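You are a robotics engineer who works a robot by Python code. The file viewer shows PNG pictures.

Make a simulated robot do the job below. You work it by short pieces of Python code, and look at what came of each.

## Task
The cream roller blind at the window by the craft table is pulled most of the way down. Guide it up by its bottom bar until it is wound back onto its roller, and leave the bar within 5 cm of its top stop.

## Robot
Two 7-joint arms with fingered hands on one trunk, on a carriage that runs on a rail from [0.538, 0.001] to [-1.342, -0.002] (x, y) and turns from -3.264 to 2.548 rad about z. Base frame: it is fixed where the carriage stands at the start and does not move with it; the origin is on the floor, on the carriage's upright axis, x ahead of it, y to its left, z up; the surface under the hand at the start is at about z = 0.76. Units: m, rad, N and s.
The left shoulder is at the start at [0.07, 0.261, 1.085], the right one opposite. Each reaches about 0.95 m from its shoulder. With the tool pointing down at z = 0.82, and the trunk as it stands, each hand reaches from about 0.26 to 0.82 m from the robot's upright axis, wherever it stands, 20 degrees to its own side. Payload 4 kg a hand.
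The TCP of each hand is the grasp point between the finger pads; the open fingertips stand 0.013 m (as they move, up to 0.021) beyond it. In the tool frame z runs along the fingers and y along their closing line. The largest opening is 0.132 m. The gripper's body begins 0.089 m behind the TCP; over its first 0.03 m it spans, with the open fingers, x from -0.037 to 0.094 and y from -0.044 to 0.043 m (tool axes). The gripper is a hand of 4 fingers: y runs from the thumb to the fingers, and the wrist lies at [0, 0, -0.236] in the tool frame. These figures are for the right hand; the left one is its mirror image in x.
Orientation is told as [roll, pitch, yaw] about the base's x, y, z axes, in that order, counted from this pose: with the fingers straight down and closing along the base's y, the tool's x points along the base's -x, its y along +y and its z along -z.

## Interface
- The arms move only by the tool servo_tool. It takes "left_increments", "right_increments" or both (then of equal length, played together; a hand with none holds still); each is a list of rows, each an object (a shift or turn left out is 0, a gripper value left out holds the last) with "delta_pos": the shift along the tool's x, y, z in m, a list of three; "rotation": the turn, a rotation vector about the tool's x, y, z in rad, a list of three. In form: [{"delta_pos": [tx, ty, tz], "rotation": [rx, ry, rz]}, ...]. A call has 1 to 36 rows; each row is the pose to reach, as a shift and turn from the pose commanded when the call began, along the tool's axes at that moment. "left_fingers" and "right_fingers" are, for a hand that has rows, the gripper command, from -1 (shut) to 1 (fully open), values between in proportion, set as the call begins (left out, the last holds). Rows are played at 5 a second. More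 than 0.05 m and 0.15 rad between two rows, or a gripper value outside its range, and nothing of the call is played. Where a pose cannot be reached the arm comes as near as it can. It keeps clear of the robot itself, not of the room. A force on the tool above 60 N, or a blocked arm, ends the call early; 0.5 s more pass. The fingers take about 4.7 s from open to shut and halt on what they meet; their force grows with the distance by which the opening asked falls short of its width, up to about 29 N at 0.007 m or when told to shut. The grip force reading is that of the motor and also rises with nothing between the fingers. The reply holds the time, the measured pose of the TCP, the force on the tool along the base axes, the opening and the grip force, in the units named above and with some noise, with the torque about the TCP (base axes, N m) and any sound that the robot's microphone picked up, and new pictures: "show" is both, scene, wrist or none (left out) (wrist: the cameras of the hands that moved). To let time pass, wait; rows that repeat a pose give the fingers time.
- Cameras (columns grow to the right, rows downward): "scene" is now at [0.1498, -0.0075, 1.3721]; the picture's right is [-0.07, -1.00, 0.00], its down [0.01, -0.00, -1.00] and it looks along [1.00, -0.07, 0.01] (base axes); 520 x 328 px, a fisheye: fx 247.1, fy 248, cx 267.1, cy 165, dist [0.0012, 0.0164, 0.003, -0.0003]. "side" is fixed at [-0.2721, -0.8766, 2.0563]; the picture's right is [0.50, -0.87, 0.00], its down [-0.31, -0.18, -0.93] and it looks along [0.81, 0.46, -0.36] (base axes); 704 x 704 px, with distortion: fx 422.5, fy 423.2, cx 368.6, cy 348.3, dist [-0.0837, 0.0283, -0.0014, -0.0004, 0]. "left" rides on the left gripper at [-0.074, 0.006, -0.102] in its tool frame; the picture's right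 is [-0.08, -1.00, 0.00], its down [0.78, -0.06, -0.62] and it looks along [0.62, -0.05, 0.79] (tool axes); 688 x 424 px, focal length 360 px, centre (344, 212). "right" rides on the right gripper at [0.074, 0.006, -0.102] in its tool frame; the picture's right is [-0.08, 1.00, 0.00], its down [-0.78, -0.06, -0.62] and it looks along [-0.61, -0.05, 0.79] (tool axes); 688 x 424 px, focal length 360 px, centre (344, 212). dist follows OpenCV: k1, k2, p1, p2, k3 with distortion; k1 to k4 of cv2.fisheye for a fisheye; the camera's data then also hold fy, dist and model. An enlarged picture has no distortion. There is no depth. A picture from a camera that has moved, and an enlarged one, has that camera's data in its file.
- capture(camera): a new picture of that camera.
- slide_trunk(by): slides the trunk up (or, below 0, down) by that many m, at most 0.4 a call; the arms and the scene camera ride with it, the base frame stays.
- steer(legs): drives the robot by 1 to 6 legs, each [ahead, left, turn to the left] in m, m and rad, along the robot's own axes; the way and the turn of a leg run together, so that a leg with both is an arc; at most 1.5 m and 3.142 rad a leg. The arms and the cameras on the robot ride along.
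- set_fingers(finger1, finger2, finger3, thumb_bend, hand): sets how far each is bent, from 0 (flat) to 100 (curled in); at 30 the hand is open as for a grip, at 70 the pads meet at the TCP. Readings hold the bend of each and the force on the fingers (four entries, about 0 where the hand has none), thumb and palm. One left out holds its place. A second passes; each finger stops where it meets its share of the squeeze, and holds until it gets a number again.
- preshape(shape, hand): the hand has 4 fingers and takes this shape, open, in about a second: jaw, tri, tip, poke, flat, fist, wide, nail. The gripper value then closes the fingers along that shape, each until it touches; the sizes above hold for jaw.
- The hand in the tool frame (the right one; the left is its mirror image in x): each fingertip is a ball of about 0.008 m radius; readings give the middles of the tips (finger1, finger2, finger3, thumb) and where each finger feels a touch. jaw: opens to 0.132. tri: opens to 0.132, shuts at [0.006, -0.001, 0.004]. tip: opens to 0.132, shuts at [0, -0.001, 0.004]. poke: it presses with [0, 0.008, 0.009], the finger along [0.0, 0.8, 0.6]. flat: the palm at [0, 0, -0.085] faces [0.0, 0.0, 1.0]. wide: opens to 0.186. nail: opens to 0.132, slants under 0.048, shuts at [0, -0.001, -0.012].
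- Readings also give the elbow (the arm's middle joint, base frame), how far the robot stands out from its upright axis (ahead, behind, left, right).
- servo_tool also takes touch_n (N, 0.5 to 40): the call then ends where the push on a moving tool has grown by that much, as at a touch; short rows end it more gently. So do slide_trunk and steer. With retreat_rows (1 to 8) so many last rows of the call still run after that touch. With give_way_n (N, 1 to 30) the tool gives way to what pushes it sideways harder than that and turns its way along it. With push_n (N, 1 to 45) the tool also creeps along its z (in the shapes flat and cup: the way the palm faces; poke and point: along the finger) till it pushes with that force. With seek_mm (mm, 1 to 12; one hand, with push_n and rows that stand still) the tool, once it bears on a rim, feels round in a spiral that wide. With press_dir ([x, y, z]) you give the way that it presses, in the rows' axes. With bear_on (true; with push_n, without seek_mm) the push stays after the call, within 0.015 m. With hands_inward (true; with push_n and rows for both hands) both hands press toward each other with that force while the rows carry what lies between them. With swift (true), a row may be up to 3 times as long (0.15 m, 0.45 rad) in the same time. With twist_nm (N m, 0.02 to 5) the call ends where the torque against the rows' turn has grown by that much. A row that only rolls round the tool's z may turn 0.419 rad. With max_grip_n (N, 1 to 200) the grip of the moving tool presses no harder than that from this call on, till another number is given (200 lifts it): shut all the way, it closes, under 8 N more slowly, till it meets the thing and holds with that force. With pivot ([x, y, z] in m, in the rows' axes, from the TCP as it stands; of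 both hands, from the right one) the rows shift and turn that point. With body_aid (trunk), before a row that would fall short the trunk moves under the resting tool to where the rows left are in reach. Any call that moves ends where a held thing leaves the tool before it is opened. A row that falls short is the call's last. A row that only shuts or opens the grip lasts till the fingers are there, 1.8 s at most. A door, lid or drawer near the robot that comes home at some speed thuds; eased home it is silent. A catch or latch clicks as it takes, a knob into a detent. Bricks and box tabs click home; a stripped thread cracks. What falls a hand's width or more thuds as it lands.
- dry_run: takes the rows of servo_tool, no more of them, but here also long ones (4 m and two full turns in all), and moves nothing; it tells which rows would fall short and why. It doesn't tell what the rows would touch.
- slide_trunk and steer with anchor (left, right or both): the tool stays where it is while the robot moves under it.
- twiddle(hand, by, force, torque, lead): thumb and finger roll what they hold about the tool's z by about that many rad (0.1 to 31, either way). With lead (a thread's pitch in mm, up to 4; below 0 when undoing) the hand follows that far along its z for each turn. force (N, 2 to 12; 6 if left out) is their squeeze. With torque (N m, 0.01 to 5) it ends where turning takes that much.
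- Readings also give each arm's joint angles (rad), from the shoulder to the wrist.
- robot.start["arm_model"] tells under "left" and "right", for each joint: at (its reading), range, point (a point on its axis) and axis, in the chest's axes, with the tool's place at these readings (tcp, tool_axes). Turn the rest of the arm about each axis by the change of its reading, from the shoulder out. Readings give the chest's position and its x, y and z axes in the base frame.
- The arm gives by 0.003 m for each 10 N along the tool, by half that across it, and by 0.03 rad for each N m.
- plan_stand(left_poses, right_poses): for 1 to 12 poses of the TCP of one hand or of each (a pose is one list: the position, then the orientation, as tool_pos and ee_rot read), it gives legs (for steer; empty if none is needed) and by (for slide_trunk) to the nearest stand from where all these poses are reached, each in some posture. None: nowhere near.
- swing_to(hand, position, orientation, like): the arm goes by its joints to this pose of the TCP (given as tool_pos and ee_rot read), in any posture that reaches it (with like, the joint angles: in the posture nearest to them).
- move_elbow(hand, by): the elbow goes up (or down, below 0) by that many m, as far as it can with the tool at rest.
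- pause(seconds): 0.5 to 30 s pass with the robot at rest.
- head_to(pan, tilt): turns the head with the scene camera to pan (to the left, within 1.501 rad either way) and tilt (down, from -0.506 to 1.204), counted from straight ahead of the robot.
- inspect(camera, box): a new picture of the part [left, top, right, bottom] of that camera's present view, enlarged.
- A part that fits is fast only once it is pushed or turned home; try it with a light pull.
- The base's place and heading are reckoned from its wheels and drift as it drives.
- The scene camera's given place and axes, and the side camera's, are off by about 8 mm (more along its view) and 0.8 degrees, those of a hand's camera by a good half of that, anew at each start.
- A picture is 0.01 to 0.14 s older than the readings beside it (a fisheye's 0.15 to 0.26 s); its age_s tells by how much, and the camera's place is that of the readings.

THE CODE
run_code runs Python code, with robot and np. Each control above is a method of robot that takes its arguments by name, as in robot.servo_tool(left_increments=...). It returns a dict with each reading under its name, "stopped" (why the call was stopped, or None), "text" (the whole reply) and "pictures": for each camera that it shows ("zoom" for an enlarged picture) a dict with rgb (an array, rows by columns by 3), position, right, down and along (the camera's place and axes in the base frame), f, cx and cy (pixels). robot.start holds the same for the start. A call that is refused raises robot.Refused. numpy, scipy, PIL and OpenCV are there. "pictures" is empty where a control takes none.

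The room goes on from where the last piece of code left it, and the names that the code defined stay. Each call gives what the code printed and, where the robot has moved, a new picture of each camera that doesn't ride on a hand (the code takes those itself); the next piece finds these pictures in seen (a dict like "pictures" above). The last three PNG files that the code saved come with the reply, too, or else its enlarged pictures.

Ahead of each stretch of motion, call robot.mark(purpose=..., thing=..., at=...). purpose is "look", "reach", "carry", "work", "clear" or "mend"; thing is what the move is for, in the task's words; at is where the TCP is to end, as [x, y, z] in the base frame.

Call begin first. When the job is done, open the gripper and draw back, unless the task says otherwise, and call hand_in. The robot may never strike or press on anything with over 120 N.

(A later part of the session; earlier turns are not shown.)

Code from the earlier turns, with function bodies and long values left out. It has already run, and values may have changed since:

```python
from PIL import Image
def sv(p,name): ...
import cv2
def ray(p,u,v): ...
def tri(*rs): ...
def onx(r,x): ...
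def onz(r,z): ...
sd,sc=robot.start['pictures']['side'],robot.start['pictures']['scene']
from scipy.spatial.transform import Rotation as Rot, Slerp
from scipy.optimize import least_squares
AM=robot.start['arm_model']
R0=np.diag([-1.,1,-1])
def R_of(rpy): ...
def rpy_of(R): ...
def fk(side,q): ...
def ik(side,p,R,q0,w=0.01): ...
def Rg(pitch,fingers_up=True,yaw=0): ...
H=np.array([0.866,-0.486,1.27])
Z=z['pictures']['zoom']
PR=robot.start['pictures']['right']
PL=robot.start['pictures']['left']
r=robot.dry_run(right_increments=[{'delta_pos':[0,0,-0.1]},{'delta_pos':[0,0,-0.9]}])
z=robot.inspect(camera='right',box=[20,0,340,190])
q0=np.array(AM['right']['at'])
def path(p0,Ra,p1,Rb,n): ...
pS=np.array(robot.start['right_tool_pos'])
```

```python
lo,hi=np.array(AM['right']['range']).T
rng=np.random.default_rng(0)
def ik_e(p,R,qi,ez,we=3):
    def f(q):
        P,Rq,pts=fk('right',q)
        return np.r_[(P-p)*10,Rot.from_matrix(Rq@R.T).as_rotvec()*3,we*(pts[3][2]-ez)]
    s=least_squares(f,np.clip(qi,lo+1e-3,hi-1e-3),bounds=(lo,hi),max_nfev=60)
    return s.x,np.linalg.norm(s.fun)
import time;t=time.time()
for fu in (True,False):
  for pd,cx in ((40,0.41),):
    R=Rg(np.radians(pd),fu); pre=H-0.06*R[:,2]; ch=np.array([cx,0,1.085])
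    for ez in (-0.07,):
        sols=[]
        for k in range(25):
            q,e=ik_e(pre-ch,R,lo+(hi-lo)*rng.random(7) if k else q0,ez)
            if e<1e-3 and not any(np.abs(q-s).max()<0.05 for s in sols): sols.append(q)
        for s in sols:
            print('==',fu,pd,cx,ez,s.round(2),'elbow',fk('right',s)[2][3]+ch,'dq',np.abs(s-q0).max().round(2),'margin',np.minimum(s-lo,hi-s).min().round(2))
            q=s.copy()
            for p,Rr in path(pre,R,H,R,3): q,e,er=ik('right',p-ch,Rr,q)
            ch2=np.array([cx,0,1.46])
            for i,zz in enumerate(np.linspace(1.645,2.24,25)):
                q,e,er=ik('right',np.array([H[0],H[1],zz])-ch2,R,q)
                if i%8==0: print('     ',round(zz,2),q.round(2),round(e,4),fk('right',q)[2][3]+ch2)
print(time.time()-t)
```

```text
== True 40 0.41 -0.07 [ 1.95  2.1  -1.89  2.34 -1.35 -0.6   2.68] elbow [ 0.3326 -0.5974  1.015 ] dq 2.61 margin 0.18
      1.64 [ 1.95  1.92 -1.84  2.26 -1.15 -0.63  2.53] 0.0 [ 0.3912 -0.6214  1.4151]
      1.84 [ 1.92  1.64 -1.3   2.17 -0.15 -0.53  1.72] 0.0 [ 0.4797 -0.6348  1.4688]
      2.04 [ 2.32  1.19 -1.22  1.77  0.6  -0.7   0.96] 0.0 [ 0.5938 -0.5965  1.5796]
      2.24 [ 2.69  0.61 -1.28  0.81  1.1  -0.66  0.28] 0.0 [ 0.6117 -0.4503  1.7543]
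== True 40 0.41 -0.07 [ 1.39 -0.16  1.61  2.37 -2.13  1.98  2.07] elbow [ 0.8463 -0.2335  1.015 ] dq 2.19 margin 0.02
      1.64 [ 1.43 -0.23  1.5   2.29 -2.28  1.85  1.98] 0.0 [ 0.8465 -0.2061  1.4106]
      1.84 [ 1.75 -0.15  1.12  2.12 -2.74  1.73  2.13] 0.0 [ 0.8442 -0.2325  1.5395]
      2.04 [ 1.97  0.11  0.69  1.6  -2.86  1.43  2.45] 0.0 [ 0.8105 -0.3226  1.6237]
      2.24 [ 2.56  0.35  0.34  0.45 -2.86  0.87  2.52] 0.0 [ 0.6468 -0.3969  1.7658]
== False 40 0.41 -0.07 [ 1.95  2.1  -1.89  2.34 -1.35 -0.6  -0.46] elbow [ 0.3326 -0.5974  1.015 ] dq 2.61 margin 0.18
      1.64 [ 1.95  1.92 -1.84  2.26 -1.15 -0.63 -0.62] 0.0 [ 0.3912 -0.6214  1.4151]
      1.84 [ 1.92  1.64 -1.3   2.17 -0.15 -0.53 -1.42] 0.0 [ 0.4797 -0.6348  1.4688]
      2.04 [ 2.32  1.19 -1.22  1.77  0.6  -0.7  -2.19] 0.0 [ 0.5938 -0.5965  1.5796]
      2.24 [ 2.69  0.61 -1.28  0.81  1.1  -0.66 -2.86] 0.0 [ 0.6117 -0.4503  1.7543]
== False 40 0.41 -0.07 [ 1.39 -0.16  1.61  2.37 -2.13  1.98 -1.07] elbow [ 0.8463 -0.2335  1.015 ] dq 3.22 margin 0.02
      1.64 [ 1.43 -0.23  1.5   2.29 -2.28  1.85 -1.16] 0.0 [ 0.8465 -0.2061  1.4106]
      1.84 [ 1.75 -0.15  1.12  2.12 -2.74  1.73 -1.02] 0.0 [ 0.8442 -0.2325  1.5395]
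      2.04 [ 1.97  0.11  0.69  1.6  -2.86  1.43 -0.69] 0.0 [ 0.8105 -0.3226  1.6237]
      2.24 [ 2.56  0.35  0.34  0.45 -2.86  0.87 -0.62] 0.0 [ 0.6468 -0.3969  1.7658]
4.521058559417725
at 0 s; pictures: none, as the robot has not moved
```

```python
PD=np.radians(40); CX=0.41; RG=Rg(PD,True)
pre=H+np.array([-0.065,0,-0.04]); ch=np.array([0,0,1.085])
preRel=pre-[CX,0,0]
qpre,e=ik_e(preRel-ch,RG,np.array([1.95,2.1,-1.89,2.34,-1.35,-0.6,2.68]),-0.07); print(qpre,e)
for s in np.linspace(0,1,9):
    P,Rq,pts=fk('right',q0+(qpre-q0)*s); print(round(s,2),'tcp',P+ch,'elbow',pts[3]+ch,'wrist',pts[5]+ch)
ql0=np.array(AM['left']['at']); pL=np.array(robot.start['left_tool_pos'])
def rows(p0,Ra,poses):
    return [{'delta_pos':list(map(float,Ra.T@(p-p0))),'rotation':list(map(float,Rot.from_matrix(Ra.T@R).as_rotvec()))} for p,R in poses]
for tgt,yaw in (([0.25,0.42,1.0],0.0),([0.25,0.42,1.0],0.6),([0.27,0.36,0.95],0.6),([0.27,0.30,0.88],0.3)):
    Rt=R_of([0,0,yaw]); q=ql0.copy(); ps=path(pL,R0,np.array(tgt),Rt,16)
    for p,Rr in ps: q,e,er=ik('left',p-ch,Rr,q)
    print(tgt,yaw,q.round(2),round(e,4),fk('left',q)[2][3]+ch)
    print(robot.dry_run(left_increments=rows(pL,R0,ps))['text'])
```

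```text
[ 1.9139  2.1666 -1.8449  2.3679 -1.3904 -0.5868  2.7435] 6.2681172226639425e-15
0.0 tcp [ 0.3633 -0.4392  0.9872] elbow [ 0.133  -0.6295  1.0784] wrist [ 0.3633 -0.4391  1.2236]
0.12 tcp [ 0.4026 -0.4179  0.9867] elbow [ 0.1059 -0.6331  1.0943] wrist [ 0.3491 -0.442   1.2157]
0.25 tcp [ 0.4375 -0.4017  0.9983] elbow [ 0.0755 -0.6344  1.1038] wrist [ 0.3325 -0.4496  1.2046]
0.38 tcp [ 0.4653 -0.3918  1.0223] elbow [ 0.0431 -0.6333  1.1063] wrist [ 0.3136 -0.4598  1.1904]
0.5 tcp [ 0.4828 -0.3899  1.0579] elbow [ 0.01   -0.6297  1.1016] wrist [ 0.2929 -0.4708  1.1732]
0.62 tcp [ 0.4866 -0.3978  1.1025] elbow [-0.0223 -0.6233  1.0897] wrist [ 0.271  -0.4806  1.153 ]
0.75 tcp [ 0.4737 -0.4169  1.1511] elbow [-0.0524 -0.614   1.0709] wrist [ 0.249  -0.4873  1.13  ]
0.88 tcp [ 0.4419 -0.447   1.1965] elbow [-0.0789 -0.6017  1.0457] wrist [ 0.2282 -0.4894  1.1047]
1.0 tcp [ 0.391 -0.486  1.23 ] elbow [-0.1005 -0.5863  1.015 ] wrist [ 0.2099 -0.486   1.0781]
[0.25, 0.42, 1.0] 0.0 [ 1.63  1.73 -1.08  2.32 -1.18  1.97 -0.91] 0.0 [0.0357 0.6331 1.0978]
every row is in reach
left fingertips at the last pose, as now bent (base frame): [[0.273, 0.493, 0.995], [0.25, 0.493, 0.995], [0.227, 0.493, 0.995], [0.25, 0.343, 0.996]]
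[0.25, 0.42, 1.0] 0.6 [ 1.66  1.73 -1.11  2.32 -1.18  1.97 -0.3 ] 0.0 [0.0371 0.6333 1.0959]
every row is in reach
left fingertips at the last pose, as now bent (base frame): [[0.227, 0.493, 0.995], [0.208, 0.48, 0.995], [0.189, 0.467, 0.995], [0.293, 0.356, 0.996]]
[0.27, 0.36, 0.95] 0.6 [ 1.53  1.56 -1.14  2.44 -1.27  1.82 -0.06] 0.0 [0.1036 0.6333 1.0966]
every row is in reach
left fingertips at the last pose, as now bent (base frame): [[0.247, 0.433, 0.945], [0.228, 0.42, 0.945], [0.209, 0.407, 0.945], [0.313, 0.296, 0.946]]
[0.27, 0.3, 0.88] 0.3 [ 0.73  1.13 -0.47  2.51 -1.51  2.01 -0.06] 0.0064 [0.2039 0.5927 0.976 ]
left hand would fall short: row 16 (row 16: joint 4 at its end (1 is at the shoulder); short by 0.022 m and 0.017 rad; the last pose is in reach with the trunk moved by -0.05 m; with body_aid the robot looks for a place from which the rows are in reach)
left fingertips at the last pose, as now bent (base frame): [[0.27, 0.376, 0.875], [0.248, 0.37, 0.875], [0.226, 0.363, 0.875], [0.293, 0.226, 0.876]]
at 0 s; pictures: scene, side
```

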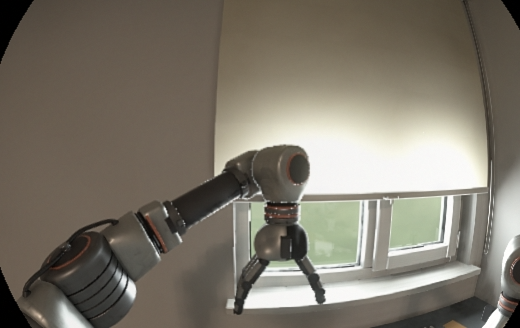

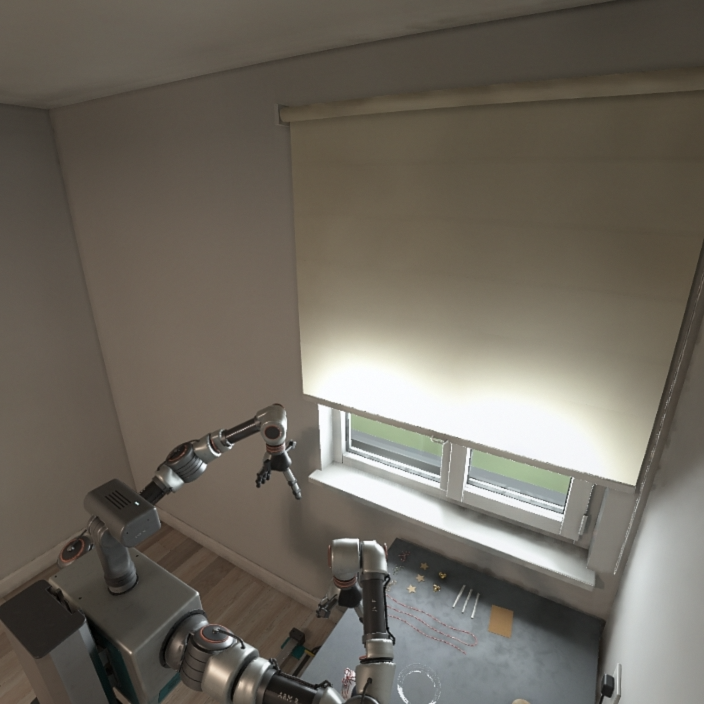

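```python
def proj(p,X):
    d=np.array(X)-np.array(p['position']); c=np.array([d@p['right'],d@p['down'],d@p['along']])
    if p.get('model')=='radial':
        K=np.array([[p['f'],0,p['cx']],[0,p['fy'],p['cy']],[0,0,1.]])
        return cv2.projectPoints(c[None],np.zeros(3),np.zeros(3),K,np.array(p['dist'],float))[0][0,0]
    if p.get('model')=='fisheye':
        K=np.array([[p['f'],0,p['cx']],[0,p['fy'],p['cy']],[0,0,1.]])
        return cv2.fisheye.projectPoints(c[None,None],np.zeros(3),np.zeros(3),K,np.array(p['dist'],float))[0][0,0]
    return np.array([p['cx']+p['f']*c[0]/c[2],p['cy']+p['f']*c[1]/c[2]])
for X in ([-0.1,-0.586,0.94],[-0.1,-0.586,0.76],[0,-0.62,0.76],[0.1,-0.6,0.76],[0.2,-0.55,0.76],[0.1,-0.586,0.94],[0.3,-0.586,0.94]):
    print(X,proj(PL,X).round(),proj(sd,X).round())
for uv in ((500,352),(465,400),(650,400),(675,380),(686,420),(670,195)): print(uv,onz(ray(PL,*uv),0.76))
z=robot.inspect(camera='left',box=[588,170,688,290]); sv(z['pictures']['zoom'],'a.png')
z=robot.inspect(camera='left',box=[588,330,688,424]); sv(z['pictures']['zoom'],'b.png')
```

```text
[-0.1, -0.586, 0.94] [584. 424.] [271. 896.]
[-0.1, -0.586, 0.76] [544. 342.] [278. 944.]
[0, -0.62, 0.76] [578. 317.] [325. 876.]
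[0.1, -0.6, 0.76] [592. 287.] [344. 807.]
[0.2, -0.55, 0.76] [594. 250.] [349. 746.]
[0.1, -0.586, 0.94] [644. 373.] [337. 760.]
[0.3, -0.586, 0.94] [736. 293.] [381. 674.]
(500, 352) [-0.1507 -0.4973  0.76  ]
(465, 400) [-0.4045 -0.4842  0.76  ]
(650, 400) [-0.3639 -1.0141  0.76  ]
(675, 380) [-0.2485 -1.0114  0.76  ]
(686, 420) [-0.4832 -1.2062  0.76  ]
(670, 195) [ 0.3288 -0.6121  0.76  ]
at 0 s; pictures: a.png, b.png
```

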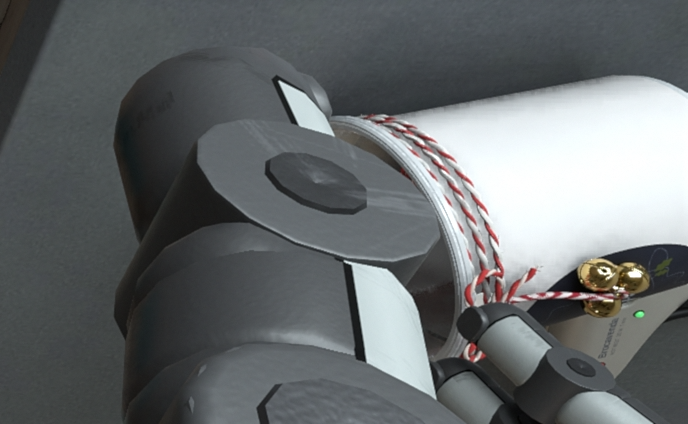

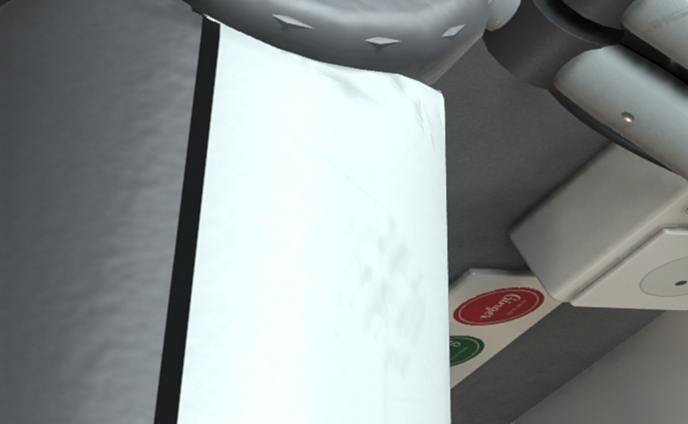

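```python
def brief(r,side='right'):
    print('stopped',r['stopped'],'t',r.get('time_s'))
    for k in ('tool_pos','ee_rot','force','torque','finger_gap','grip_force','finger forces','joint angles','elbow'): print(' ',side,k,r.get(side+'_'+k))
    print('  base',r.get('robot x, y, heading'),'chest',r.get('chest position'),r.get('trunk travel left (down, up)'))
robot.mark(purpose='reach',thing='bottom bar of the roller blind (left arm drawn in, clear of the wall, for the drive)',at=[0.25,0.42,1.0])
ps=path(pL,R0,np.array([0.25,0.42,1.0]),R_of([0,0,0.3]),15)
r=robot.servo_tool(left_increments=rows(pL,R0,ps)); brief(r,'left'); print(r['text'])
```

```text
stopped None t 3.7
  left tool_pos [0.2515, 0.4182, 1.0002]
  left ee_rot [-0.002, 0.004, 0.299]
  left force [0.3, 0.1, 0.2]
  left torque [0.05, -0.04, -0.02]
  left finger_gap 0.1318
  left grip_force 0.0
  left finger forces [0.0, 0.0, 0.1, 0.0, 0.0, 0.0]
  left joint angles [1.918, 1.712, -1.349, 2.321, -1.194, 2.009, -0.583]
  left elbow [0.0484, 0.6331, 1.0873]
  base [0.003, 0.0008, -0.003] chest [0.0006, -0.0003, 1.0865] [-0.562, 0.378]
time_s: 3.7
left_tool_pos: [0.2515, 0.4182, 1.0002]
left_ee_rot: [-0.002, 0.004, 0.299]
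left_force: [0.3, 0.1, 0.2]
left_torque: [0.05, -0.04, -0.02]
left_finger_gap: 0.1318
left_grip_force: 0.0
left_shape: jaw
left_bend: [30.0, 30.0, 30.0, 30.0]
left_finger forces: [0.0, 0.0, 0.1, 0.0, 0.0, 0.0]
left_fingertips: [[-0.023, 0.0742, 0.0044], [0.0005, 0.0735, 0.0049], [0.023, 0.0738, 0.0055], [0.0, -0.0756, 0.0035]]
left_joint angles: [1.918, 1.712, -1.349, 2.321, -1.194, 2.009, -0.583]
left_elbow: [0.0484, 0.6331, 1.0873]
right_tool_pos: [0.3641, -0.4392, 0.9879]
right_ee_rot: [-0.001, 0.001, 0.0]
right_force: [0.7, 0.6, 0.9]
right_torque: [-0.03, 0.05, 0.03]
right_finger_gap: 0.1316
right_grip_force: 0.0
right_shape: jaw
right_bend: [30.0, 30.0, 30.0, 30.0]
right_finger forces: [0.0, 0.0, 0.0, 0.1, 0.0, 0.1]
right_fingertips: [[0.0223, 0.074, 0.0054], [0.0, 0.0737, 0.0047], [-0.0235, 0.0742, 0.0049], [0.0006, -0.0746, 0.0043]]
right_joint angles: [1.009, 1.461, -0.552, 2.032, -1.41, 2.009, 2.149]
right_elbow: [0.1333, -0.6273, 1.0808]
left joints allow a turn about the tool's z of: [2.269, -3.491]
trunk travel left (down, up): [-0.562, 0.378]
robot x, y, heading: [0.003, 0.0008, -0.003]
stands out: [0.748, 1.553, 0.705, 0.702]
chest position: [0.0006, -0.0003, 1.0865]
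chest axes: [[1.0, -0.0001, -0.0005], [0.0001, 1.0, 0.0002], [0.0005, -0.0002, 1.0]]
head pan, tilt: [-0.075, -0.012]
at 4 s; pictures: scene, side
```

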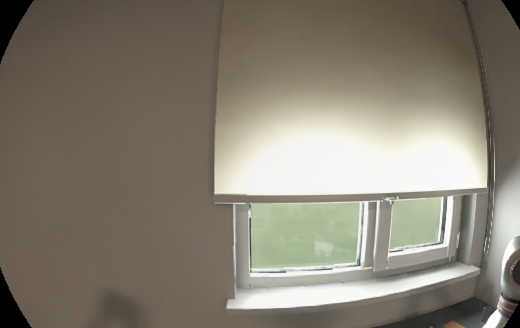

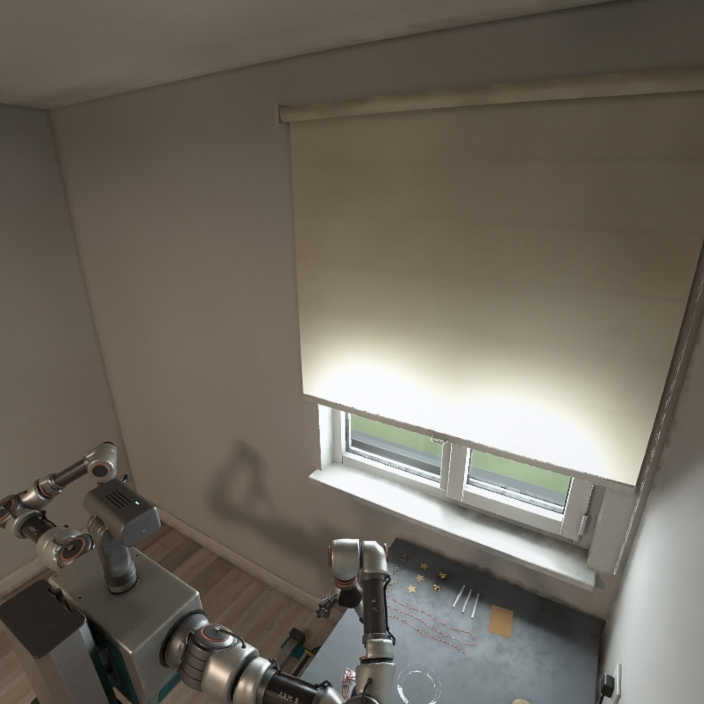

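```python
robot.mark(purpose='reach',thing='handle on the bottom bar of the roller blind',at=[0.866,-0.486,1.27])
r=robot.steer(legs=[[0.27,0,0]]); brief(r)
z=robot.inspect(camera='side',box=[250,480,600,704]); sv(z['pictures']['zoom'],'a.png')
sv(robot.capture(camera='left')['pictures']['left'],'b.png')
```

```text
stopped None t 6.2
  right tool_pos [0.6313, -0.4398, 0.9874]
  right ee_rot [-0.001, 0.001, 0.0]
  right force [0.8, -0.1, -0.2]
  right torque [0.02, 0.03, -0.03]
  right finger_gap 0.1316
  right grip_force 0.1
  right finger forces [0.1, 0.0, 0.1, 0.0, 0.0, 0.0]
  right joint angles [1.011, 1.459, -0.552, 2.032, -1.41, 2.009, 2.149]
  right elbow [0.4002, -0.6279, 1.0798]
  base [0.267, -0.0032, -0.001] chest [0.2681, -0.0002, 1.0859] [-0.564, 0.376]
at 6 s; pictures: scene, side, a.png, b.png
```

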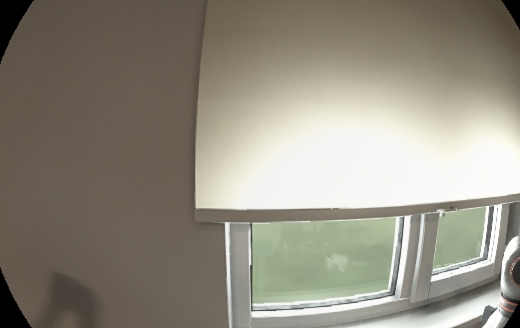

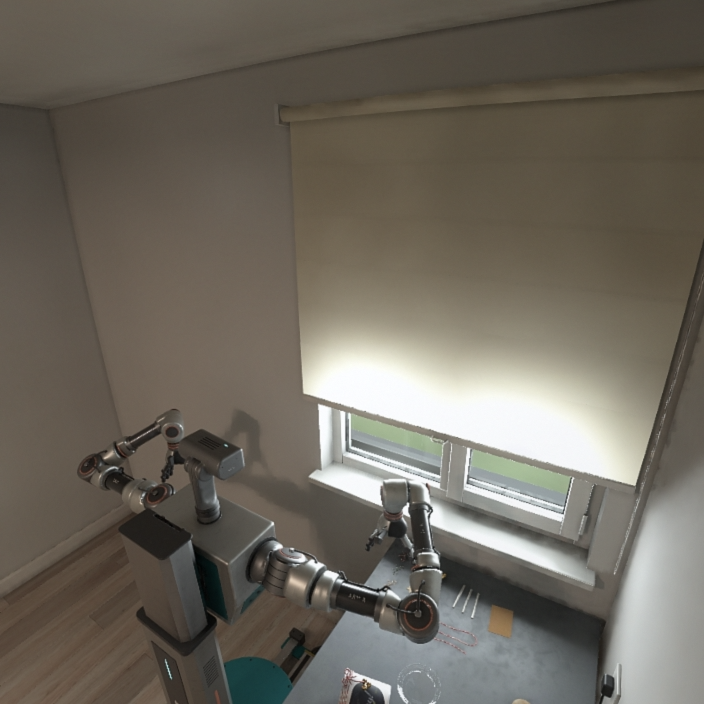

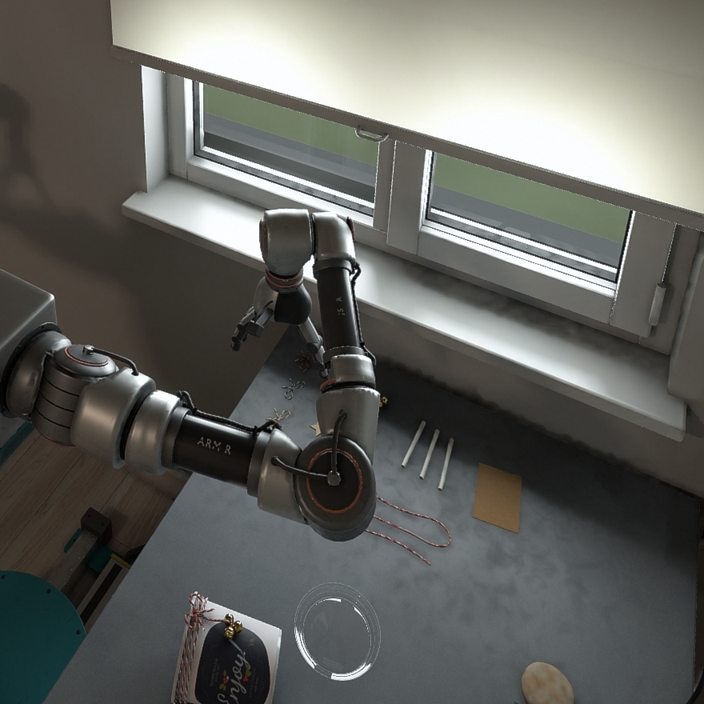

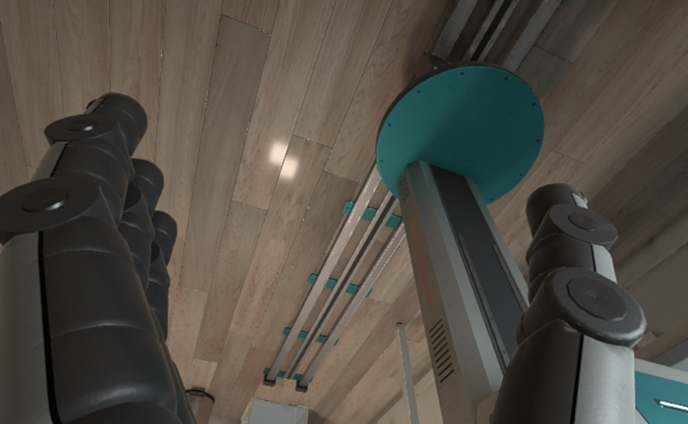

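```python
Zj=z['pictures']['zoom']
print('bells on jar',tri(ray(Zj,232,627),ray(PL,678,250)))
chx=0.268
qpre,e=ik_e(preRel-ch,RG,qpre,-0.06); print(qpre)
r=robot.swing_to(hand='right',position=list(map(float,preRel+[chx,0,0])),orientation=list(map(float,rpy_of(RG))),like=list(map(float,qpre))); brief(r)
W1=robot.capture(camera='right')['pictures']['right']; sv(W1,'a.png')
u=proj(W1,H); print(u)
```

```text
bells on jar (array([ 0.3011, -0.55  ,  0.8693]), [0.008496980987920294, 0.008496980987920401])
[ 1.8641  2.1606 -1.8172  2.3679 -1.39   -0.6159  2.7554]
Traceback (most recent call last):
  File "code13", line 6, in <module>
    r=robot.swing_to(hand='right',position=list(map(float,preRel+[chx,0,0])),orientation=list(map(float,rpy_of(RG))),like=list(map(float,qpre))); brief(r)
Refused: it found no way there; nothing moved
at 6 s; pictures: scene, side
```

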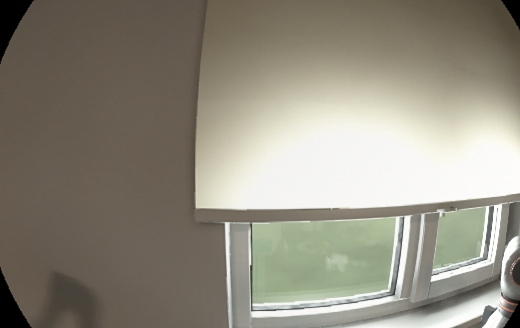

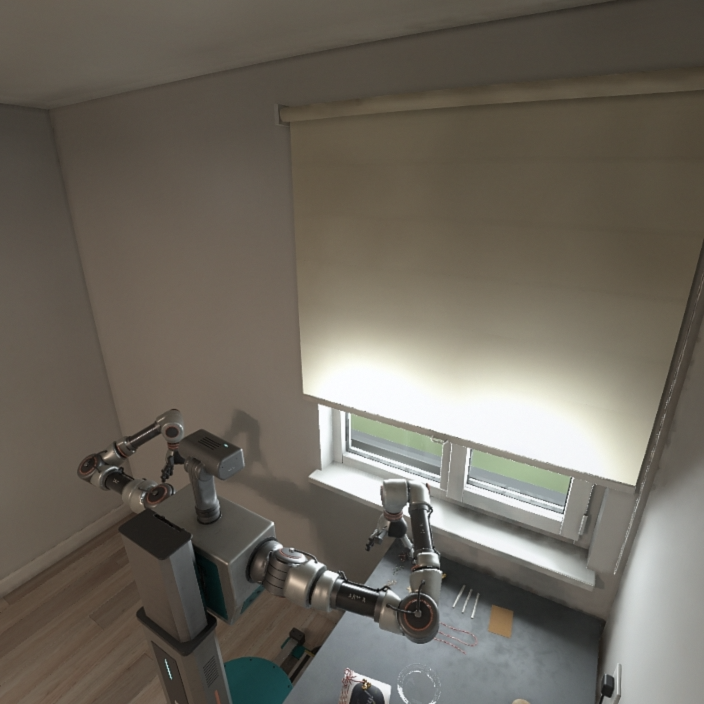

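```python
pC=np.array(r['right_tool_pos']); RC=R_of(r['right_ee_rot']); qC=np.array(r['right_joint angles']); chC=np.array([0.268,0,1.0855])
def jpath(qa,qb,n,chp): 
    out=[]
    for s in np.linspace(0,1,n+1)[1:]:
        P,Rq,_=fk('right',qa+(qb-qa)*s); out.append((P+chp,Rq))
    return out
for dx,dz in ((0,0),(0.03,0.02),(0.065,0.04),(0.10,0.0)):
    qq,e=ik_e(preRel+[dx,0,dz]-ch,RG,qpre,-0.06)
    print(dx,dz,qq.round(2))
    print(robot.dry_run(right_increments=rows(pC,RC,jpath(qC,qq,24,chC)))['text'])
    print(robot.dry_run(right_increments=rows(pC,RC,path(pC,RC,preRel+[0.268+dx,0,dz],RG,24)))['text'])
```

```text
0 0 [ 1.86  2.16 -1.82  2.37 -1.39 -0.62  2.76]
every row is in reach
right fingertips at the last pose, as now bent (base frame): [[0.615, -0.463, 1.29], [0.615, -0.486, 1.29], [0.615, -0.509, 1.29], [0.711, -0.485, 1.176]]
every row is in reach
right fingertips at the last pose, as now bent (base frame): [[0.615, -0.463, 1.29], [0.615, -0.486, 1.29], [0.615, -0.509, 1.29], [0.711, -0.485, 1.175]]
0.03 0.02 [ 1.94  2.05 -1.84  2.32 -1.26 -0.6   2.62]
every row is in reach
right fingertips at the last pose, as now bent (base frame): [[0.645, -0.463, 1.31], [0.645, -0.486, 1.31], [0.645, -0.509, 1.31], [0.74, -0.486, 1.196]]
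every row is in reach
right fingertips at the last pose, as now bent (base frame): [[0.645, -0.463, 1.31], [0.645, -0.486, 1.31], [0.645, -0.509, 1.31], [0.74, -0.486, 1.195]]
0.065 0.04 [ 2.08  1.93 -1.93  2.26 -1.14 -0.59  2.49]
every row is in reach
right fingertips at the last pose, as now bent (base frame): [[0.68, -0.463, 1.33], [0.68, -0.486, 1.33], [0.68, -0.509, 1.33], [0.775, -0.485, 1.216]]
every row is in reach
right fingertips at the last pose, as now bent (base frame): [[0.68, -0.463, 1.33], [0.68, -0.486, 1.33], [0.68, -0.509, 1.33], [0.775, -0.485, 1.215]]
0.1 0.0 [ 2.17  1.86 -2.15  2.17 -1.27 -0.69  2.56]
every row is in reach
right fingertips at the last pose, as now bent (base frame): [[0.715, -0.463, 1.29], [0.715, -0.486, 1.29], [0.715, -0.509, 1.29], [0.811, -0.485, 1.176]]
every row is in reach
right fingertips at the last pose, as now bent (base frame): [[0.715, -0.463, 1.29], [0.715, -0.486, 1.29], [0.715, -0.509, 1.29], [0.811, -0.485, 1.175]]
at 6 s; pictures: scene, side
```

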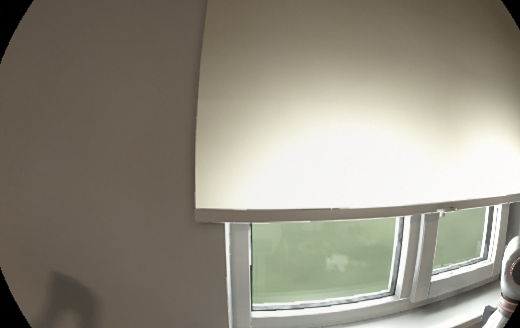

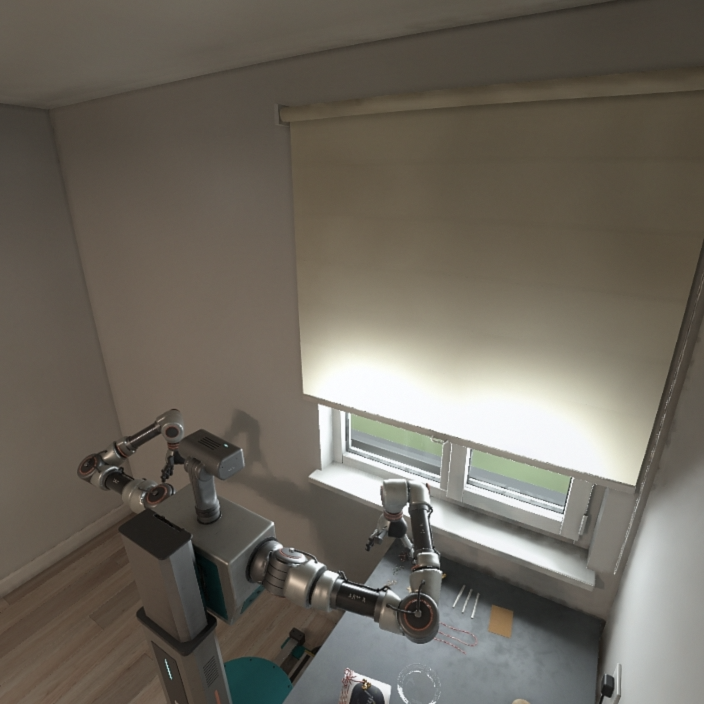

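```python
preRel2=preRel+[0.02,0,0.02]
qq,e=ik_e(preRel2-ch,RG,qpre,-0.06); print(qq)
q=qC.copy()
for i,(p,Rr) in enumerate(jpath(qC,qq,24,chC)):
    q,e,er=ik('right',p-chC,Rr,q)
    if i%4==3: print(q.round(2),fk('right',q)[2][3]+chC)
try:
    r=robot.swing_to(hand='right',position=list(map(float,preRel2+[chx,0,0])),orientation=list(map(float,rpy_of(RG))),like=list(map(float,qq))); brief(r)
    W1=robot.capture(camera='right')['pictures']['right']; sv(W1,'a.png')
    print(proj(W1,H))
except robot.Refused as ex: print('refused',ex)
```

```text
[ 1.9176  2.0801 -1.8176  2.3394 -1.2713 -0.5931  2.6435]
[ 0.95  1.56 -0.55  2.08 -1.39  1.58  2.23] [ 0.3702 -0.6334  1.0953]
[ 0.96  1.71 -0.66  2.14 -1.33  1.08  2.3 ] [ 0.3257 -0.6327  1.1241]
[ 1.05  1.84 -0.87  2.19 -1.24  0.58  2.33] [ 0.2829 -0.6267  1.1405]
[ 1.31  1.91 -1.21  2.26 -1.09  0.14  2.26] [ 0.2478 -0.6222  1.1206]
[ 1.9   1.98 -1.73  2.3  -1.18 -0.13  2.41] [ 0.2267 -0.6154  1.0428]
[ 2.06  2.1  -1.91  2.34 -1.26 -0.53  2.59] [ 0.2007 -0.5983  1.0008]
refused it found no way there; nothing moved
at 6 s; pictures: scene, side
```

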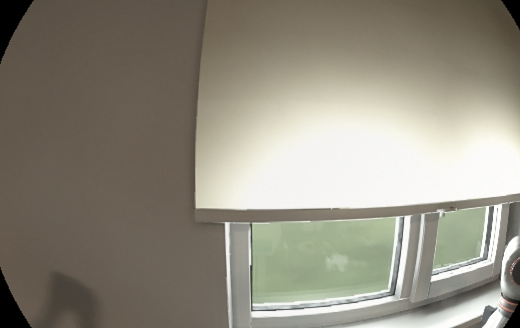

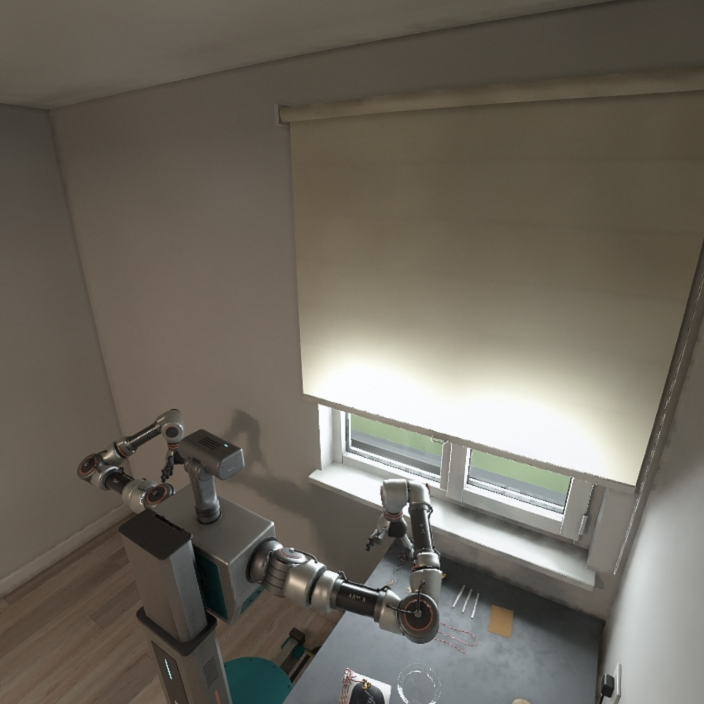

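```python
Rm=Rg(np.radians(25),True); pm=np.array([0.395,-0.486,1.26])
qm,e=ik_e(pm-ch,Rm,qq,-0.01); print(qm,e)
ps=jpath(qC,qm,22,chC); ps[-1]=(pm+[chx,0,0],Rm)
q=qC.copy()
for i,(p,Rr) in enumerate(ps):
    q,e,er=ik('right',p-chC,Rr,q)
    if i%3==0: print(p,q.round(2),fk('right',q)[2][3]+chC)
chF=np.array([CX,0,1.0855])
for p,Rr in path(pm+[CX,0,0],Rm,H,RG,5):
    q,e,er=ik('right',p-chF,Rr,q); print(p,q.round(2),fk('right',q)[2][3]+chF)
rw=rows(pC,RC,ps)
print(max(Rot.from_matrix(a[1].T@b[1]).magnitude() for a,b in zip([(pC,RC)]+ps,ps)))
print(robot.dry_run(right_increments=rw)['text'])
```

```text
[ 1.6387  2.2143 -1.4567  2.4277 -0.8817 -0.3614  2.4903] 4.00821090808976e-11
[ 0.6405 -0.428   0.9871] [ 1.    1.49 -0.54  2.05 -1.39  1.91  2.17] [ 0.3922 -0.6309  1.0822]
[ 0.6652 -0.3965  0.9987] [ 0.97  1.6  -0.57  2.1  -1.31  1.57  2.21] [ 0.3569 -0.6339  1.1046]
[ 0.6867 -0.3701  1.0233] [ 1.01  1.74 -0.67  2.16 -1.21  1.2   2.24] [ 0.3153 -0.6317  1.1289]
[ 0.7043 -0.3546  1.0613] [ 1.1   1.85 -0.82  2.22 -1.12  0.86  2.26] [ 0.2753 -0.6253  1.1414]
[ 0.7153 -0.3557  1.1106] [ 1.23  1.95 -1.    2.27 -1.02  0.54  2.28] [ 0.238  -0.6173  1.1389]
[ 0.7156 -0.3779  1.1662] [ 1.4   2.03 -1.18  2.33 -0.94  0.24  2.31] [ 0.2044 -0.6084  1.1205]
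[ 0.6997 -0.4226  1.2198] [ 1.56  2.11 -1.34  2.38 -0.91 -0.04  2.4 ] [ 0.1727 -0.5962  1.0948]
[ 0.663 -0.486  1.26 ] [ 1.64  2.21 -1.46  2.43 -0.88 -0.36  2.49] [ 0.1397 -0.5778  1.0746]
[ 0.8172 -0.486   1.262 ] [ 1.67  2.15 -1.51  2.4  -0.94 -0.43  2.5 ] [ 0.3022 -0.5896  1.0698]
[ 0.8294 -0.486   1.264 ] [ 1.69  2.09 -1.56  2.37 -1.   -0.49  2.52] [ 0.3229 -0.5998  1.0667]
[ 0.8416 -0.486   1.266 ] [ 1.71  2.03 -1.6   2.34 -1.06 -0.56  2.54] [ 0.3437 -0.6086  1.0655]
[ 0.8538 -0.486   1.268 ] [ 1.72  1.97 -1.63  2.3  -1.11 -0.63  2.57] [ 0.3646 -0.6161  1.0659]
[ 0.866 -0.486  1.27 ] [ 1.73  1.91 -1.66  2.25 -1.16 -0.7   2.59] [ 0.3857 -0.6224  1.0675]
0.13199533838277633
every row is in reach
right fingertips at the last pose, as now bent (base frame): [[0.636, -0.463, 1.329], [0.636, -0.486, 1.329], [0.636, -0.509, 1.329], [0.698, -0.485, 1.194]]
at 6 s; pictures: scene, side
```

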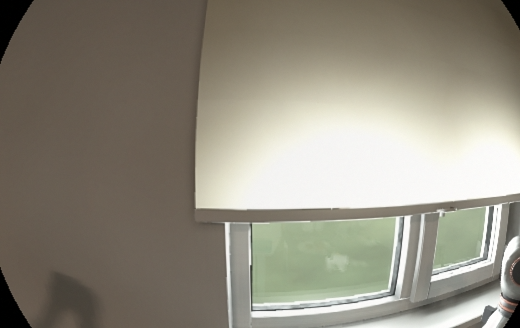

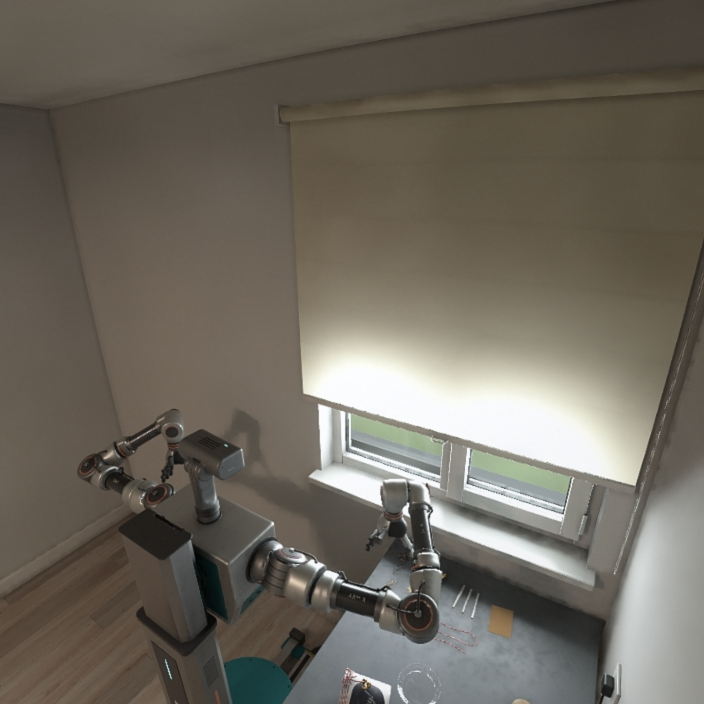

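```python
robot.mark(purpose='reach',thing='handle on the bottom bar of the roller blind',at=[0.866,-0.486,1.27])
r=robot.servo_tool(right_increments=rw,right_fingers=-0.2,show='wrist'); brief(r); print(r['right_fingertips'])
cmdP,cmdR=ps[-1]
W1=r['pictures']['right']; sv(W1,'a.png')
u=proj(W1,H); print(u)
```

```text
stopped None t 10.9
  right tool_pos [0.6615, -0.4841, 1.259]
  right ee_rot [2.006, 0.002, -1.567]
  right force [0.5, -0.5, 0.1]
  right torque [0.0, 0.0, 0.0]
  right finger_gap 0.0531
  right grip_force 0.1
  right finger forces [0.1, 0.0, 0.0, 0.0, 0.1, 0.1]
  right joint angles [1.684, 2.213, -1.497, 2.44, -0.848, -0.353, 2.436]
  right elbow [0.1427, -0.5788, 1.0642]
  base [0.2672, -0.0032, -0.001] chest [0.2684, -0.0001, 1.0859] [-0.564, 0.376]
[[0.0231, 0.0346, 0.0058], [-0.0001, 0.0352, 0.0047], [-0.0235, 0.034, 0.0048], [0.0007, -0.0358, 0.0045]]
[248.6388  63.2898]
at 11 s; pictures: scene, side, a.png
```

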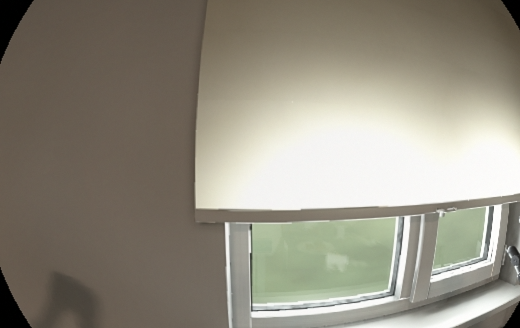

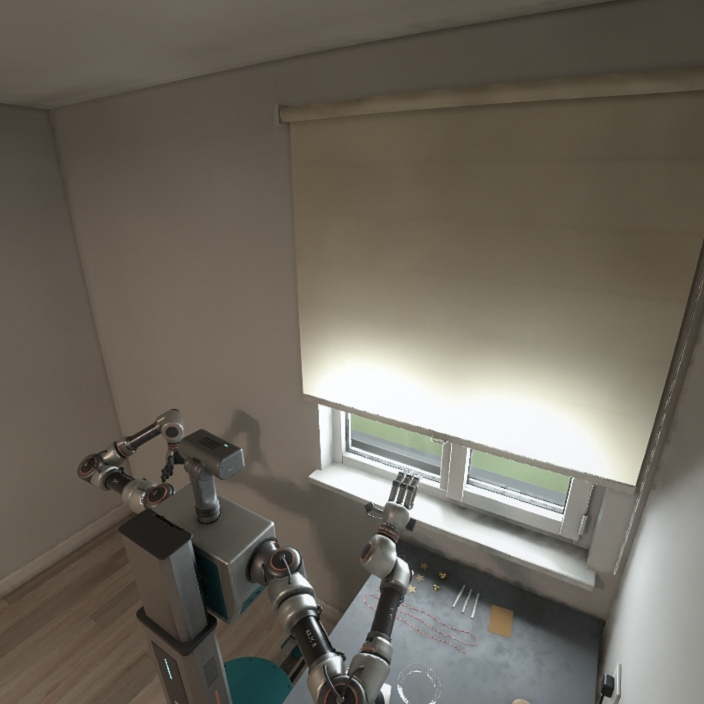

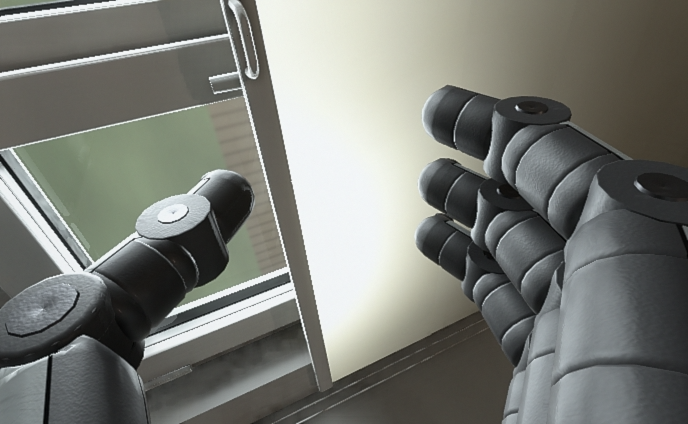

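```python
z=robot.inspect(camera='right',box=[170,0,320,92]); ZW1=z['pictures']['zoom']; sv(ZW1,'a.png')
z=robot.inspect(camera='scene',box=[425,190,470,230]); ZC2=z['pictures']['zoom']; sv(ZC2,'b.png')
z=robot.inspect(camera='side',box=[360,420,470,530]); ZS2=z['pictures']['zoom']
im=ZS2['rgb'].copy(); P=np.array(r['right_tool_pos']); Rr=R_of(r['right_ee_rot'])
for t in r['right_fingertips']:
    u=proj(ZS2,P+Rr@np.array(t)); print(u); cv2.circle(im,(int(u[0]),int(u[1])),3,(255,0,0),-1)
Image.fromarray(im).save('c.png')
```

```text
[270.1085 300.8451]
[314.67   317.8833]
[362.0206 335.1753]
[333.8521 394.3825]
at 11 s; pictures: a.png, b.png, c.png
```

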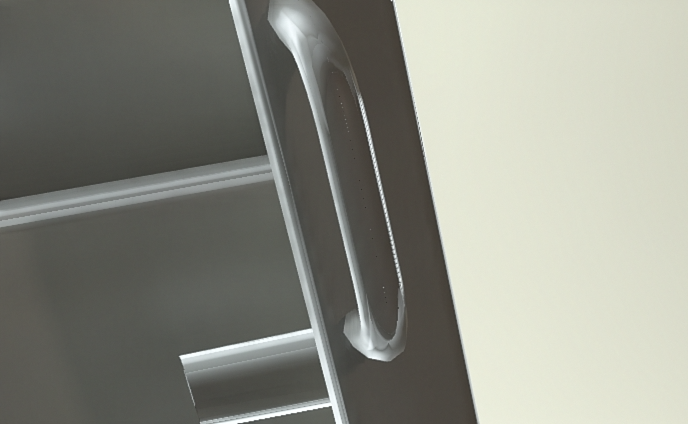

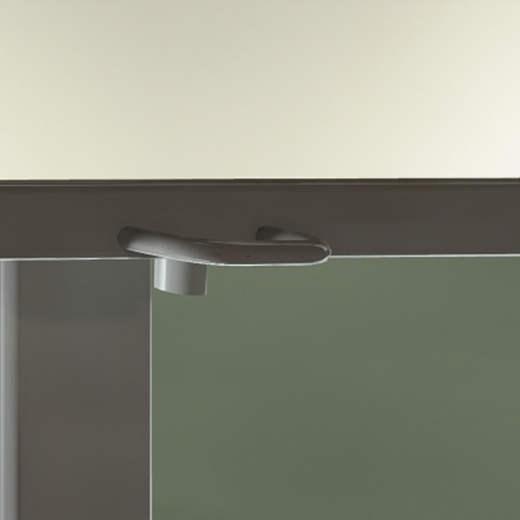

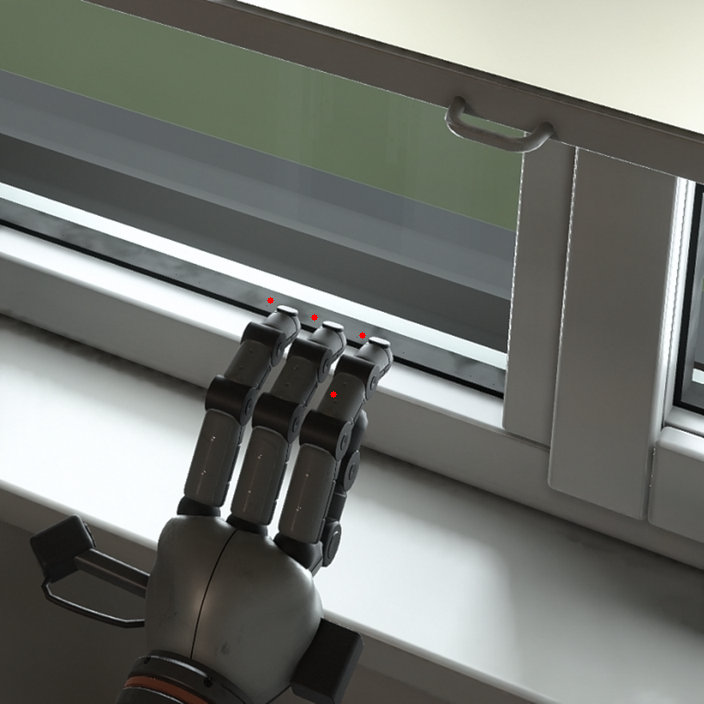

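```python
im=W1['rgb'].copy()
for t in r['right_fingertips']:
    X=P+Rr@np.array(t); u=proj(W1,X); d=(X-W1['position'])@W1['along']; print(u,d); cv2.circle(im,(int(round(u[0])),int(round(u[1]))),int(round(0.008*360/d)),(255,0,0),1)
Image.fromarray(im).resize((1376,848)).save('a.png')
off=np.array([14,21])
def rs(u,v): return ray(ZS2,u-off[0],v-off[1])
print('footL',tri(ray(ZW1,288,18),rs(459,103)),tri(ray(ZW1,288,18),rs(459,103),ray(ZC2,130,239)))
print('footR',tri(ray(ZW1,360,330),rs(547,129)),tri(ray(ZW1,360,330),rs(547,129),ray(ZC2,267,237)))
print('mid',tri(ray(ZW1,362,205),rs(485,137)),tri(ray(ZW1,362,205),rs(485,137),ray(ZC2,257,253)))
```

```text
[453.3038 120.8183] 0.11273974035512085
[448.5783 184.3895] 0.12609116661287456
[439.3755 234.3741] 0.14059989602921624
[248.2702 195.4306] 0.12896257513607343
footL (array([ 0.8962, -0.4498,  1.273 ]), [0.001045953304472393, 0.0010459533044722936]) (array([ 0.8867, -0.4521,  1.2736]), [0.004511652495978884, 0.004537317369431915, 0.005043554114166384])
footR (array([ 0.8959, -0.5008,  1.2728]), [0.0005508492465959704, 0.0005508492465957355]) (array([ 0.8878, -0.5022,  1.2732]), [0.004171148395396326, 0.004016556974229262, 0.005038516766441046])
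mid (array([ 0.871 , -0.4749,  1.2738]), [0.0008736965458354398, 0.0008736965458354189]) (array([ 0.8649, -0.4761,  1.2735]), [0.003111531290668721, 0.0034550728150560188, 0.004199067669903831])
at 11 s; pictures: a.png
```

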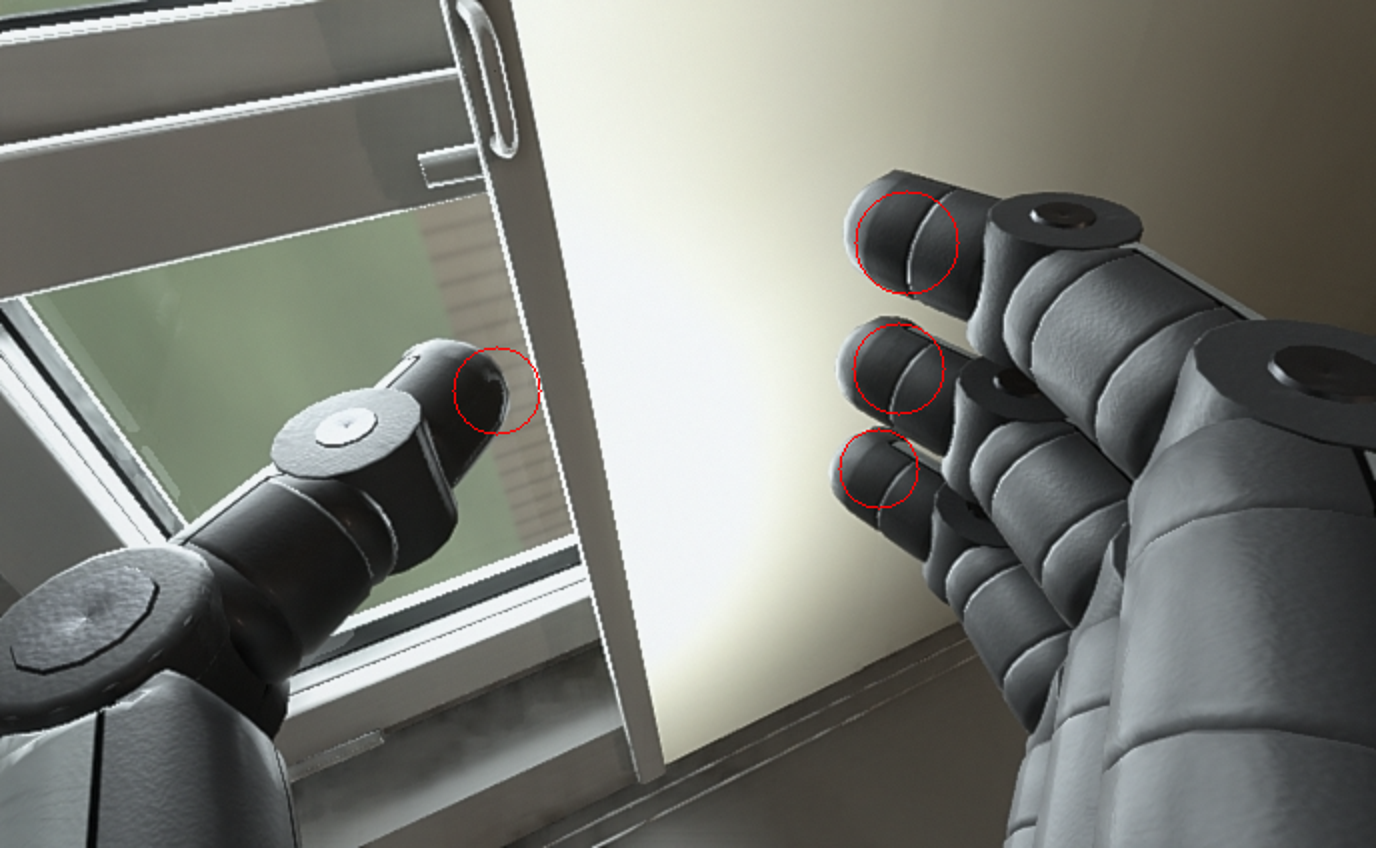

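```python
ZF=robot.inspect(camera='right',box=[330,75,630,265])['pictures']['zoom']
ZT=robot.inspect(camera='right',box=[130,155,300,260])['pictures']['zoom']
def gam(p,g=0.6,s=2): 
    im=(255*(p['rgb']/255.)**g).astype(np.uint8); return cv2.resize(im,None,fx=s,fy=s,interpolation=cv2.INTER_CUBIC)
Image.fromarray(gam(ZF)).save('a.png');Image.fromarray(gam(ZT)).save('b.png')
print(ZF['f'],ZT['f'])
```

```text
804.3 1455.3
at 11 s; pictures: a.png, b.png
```

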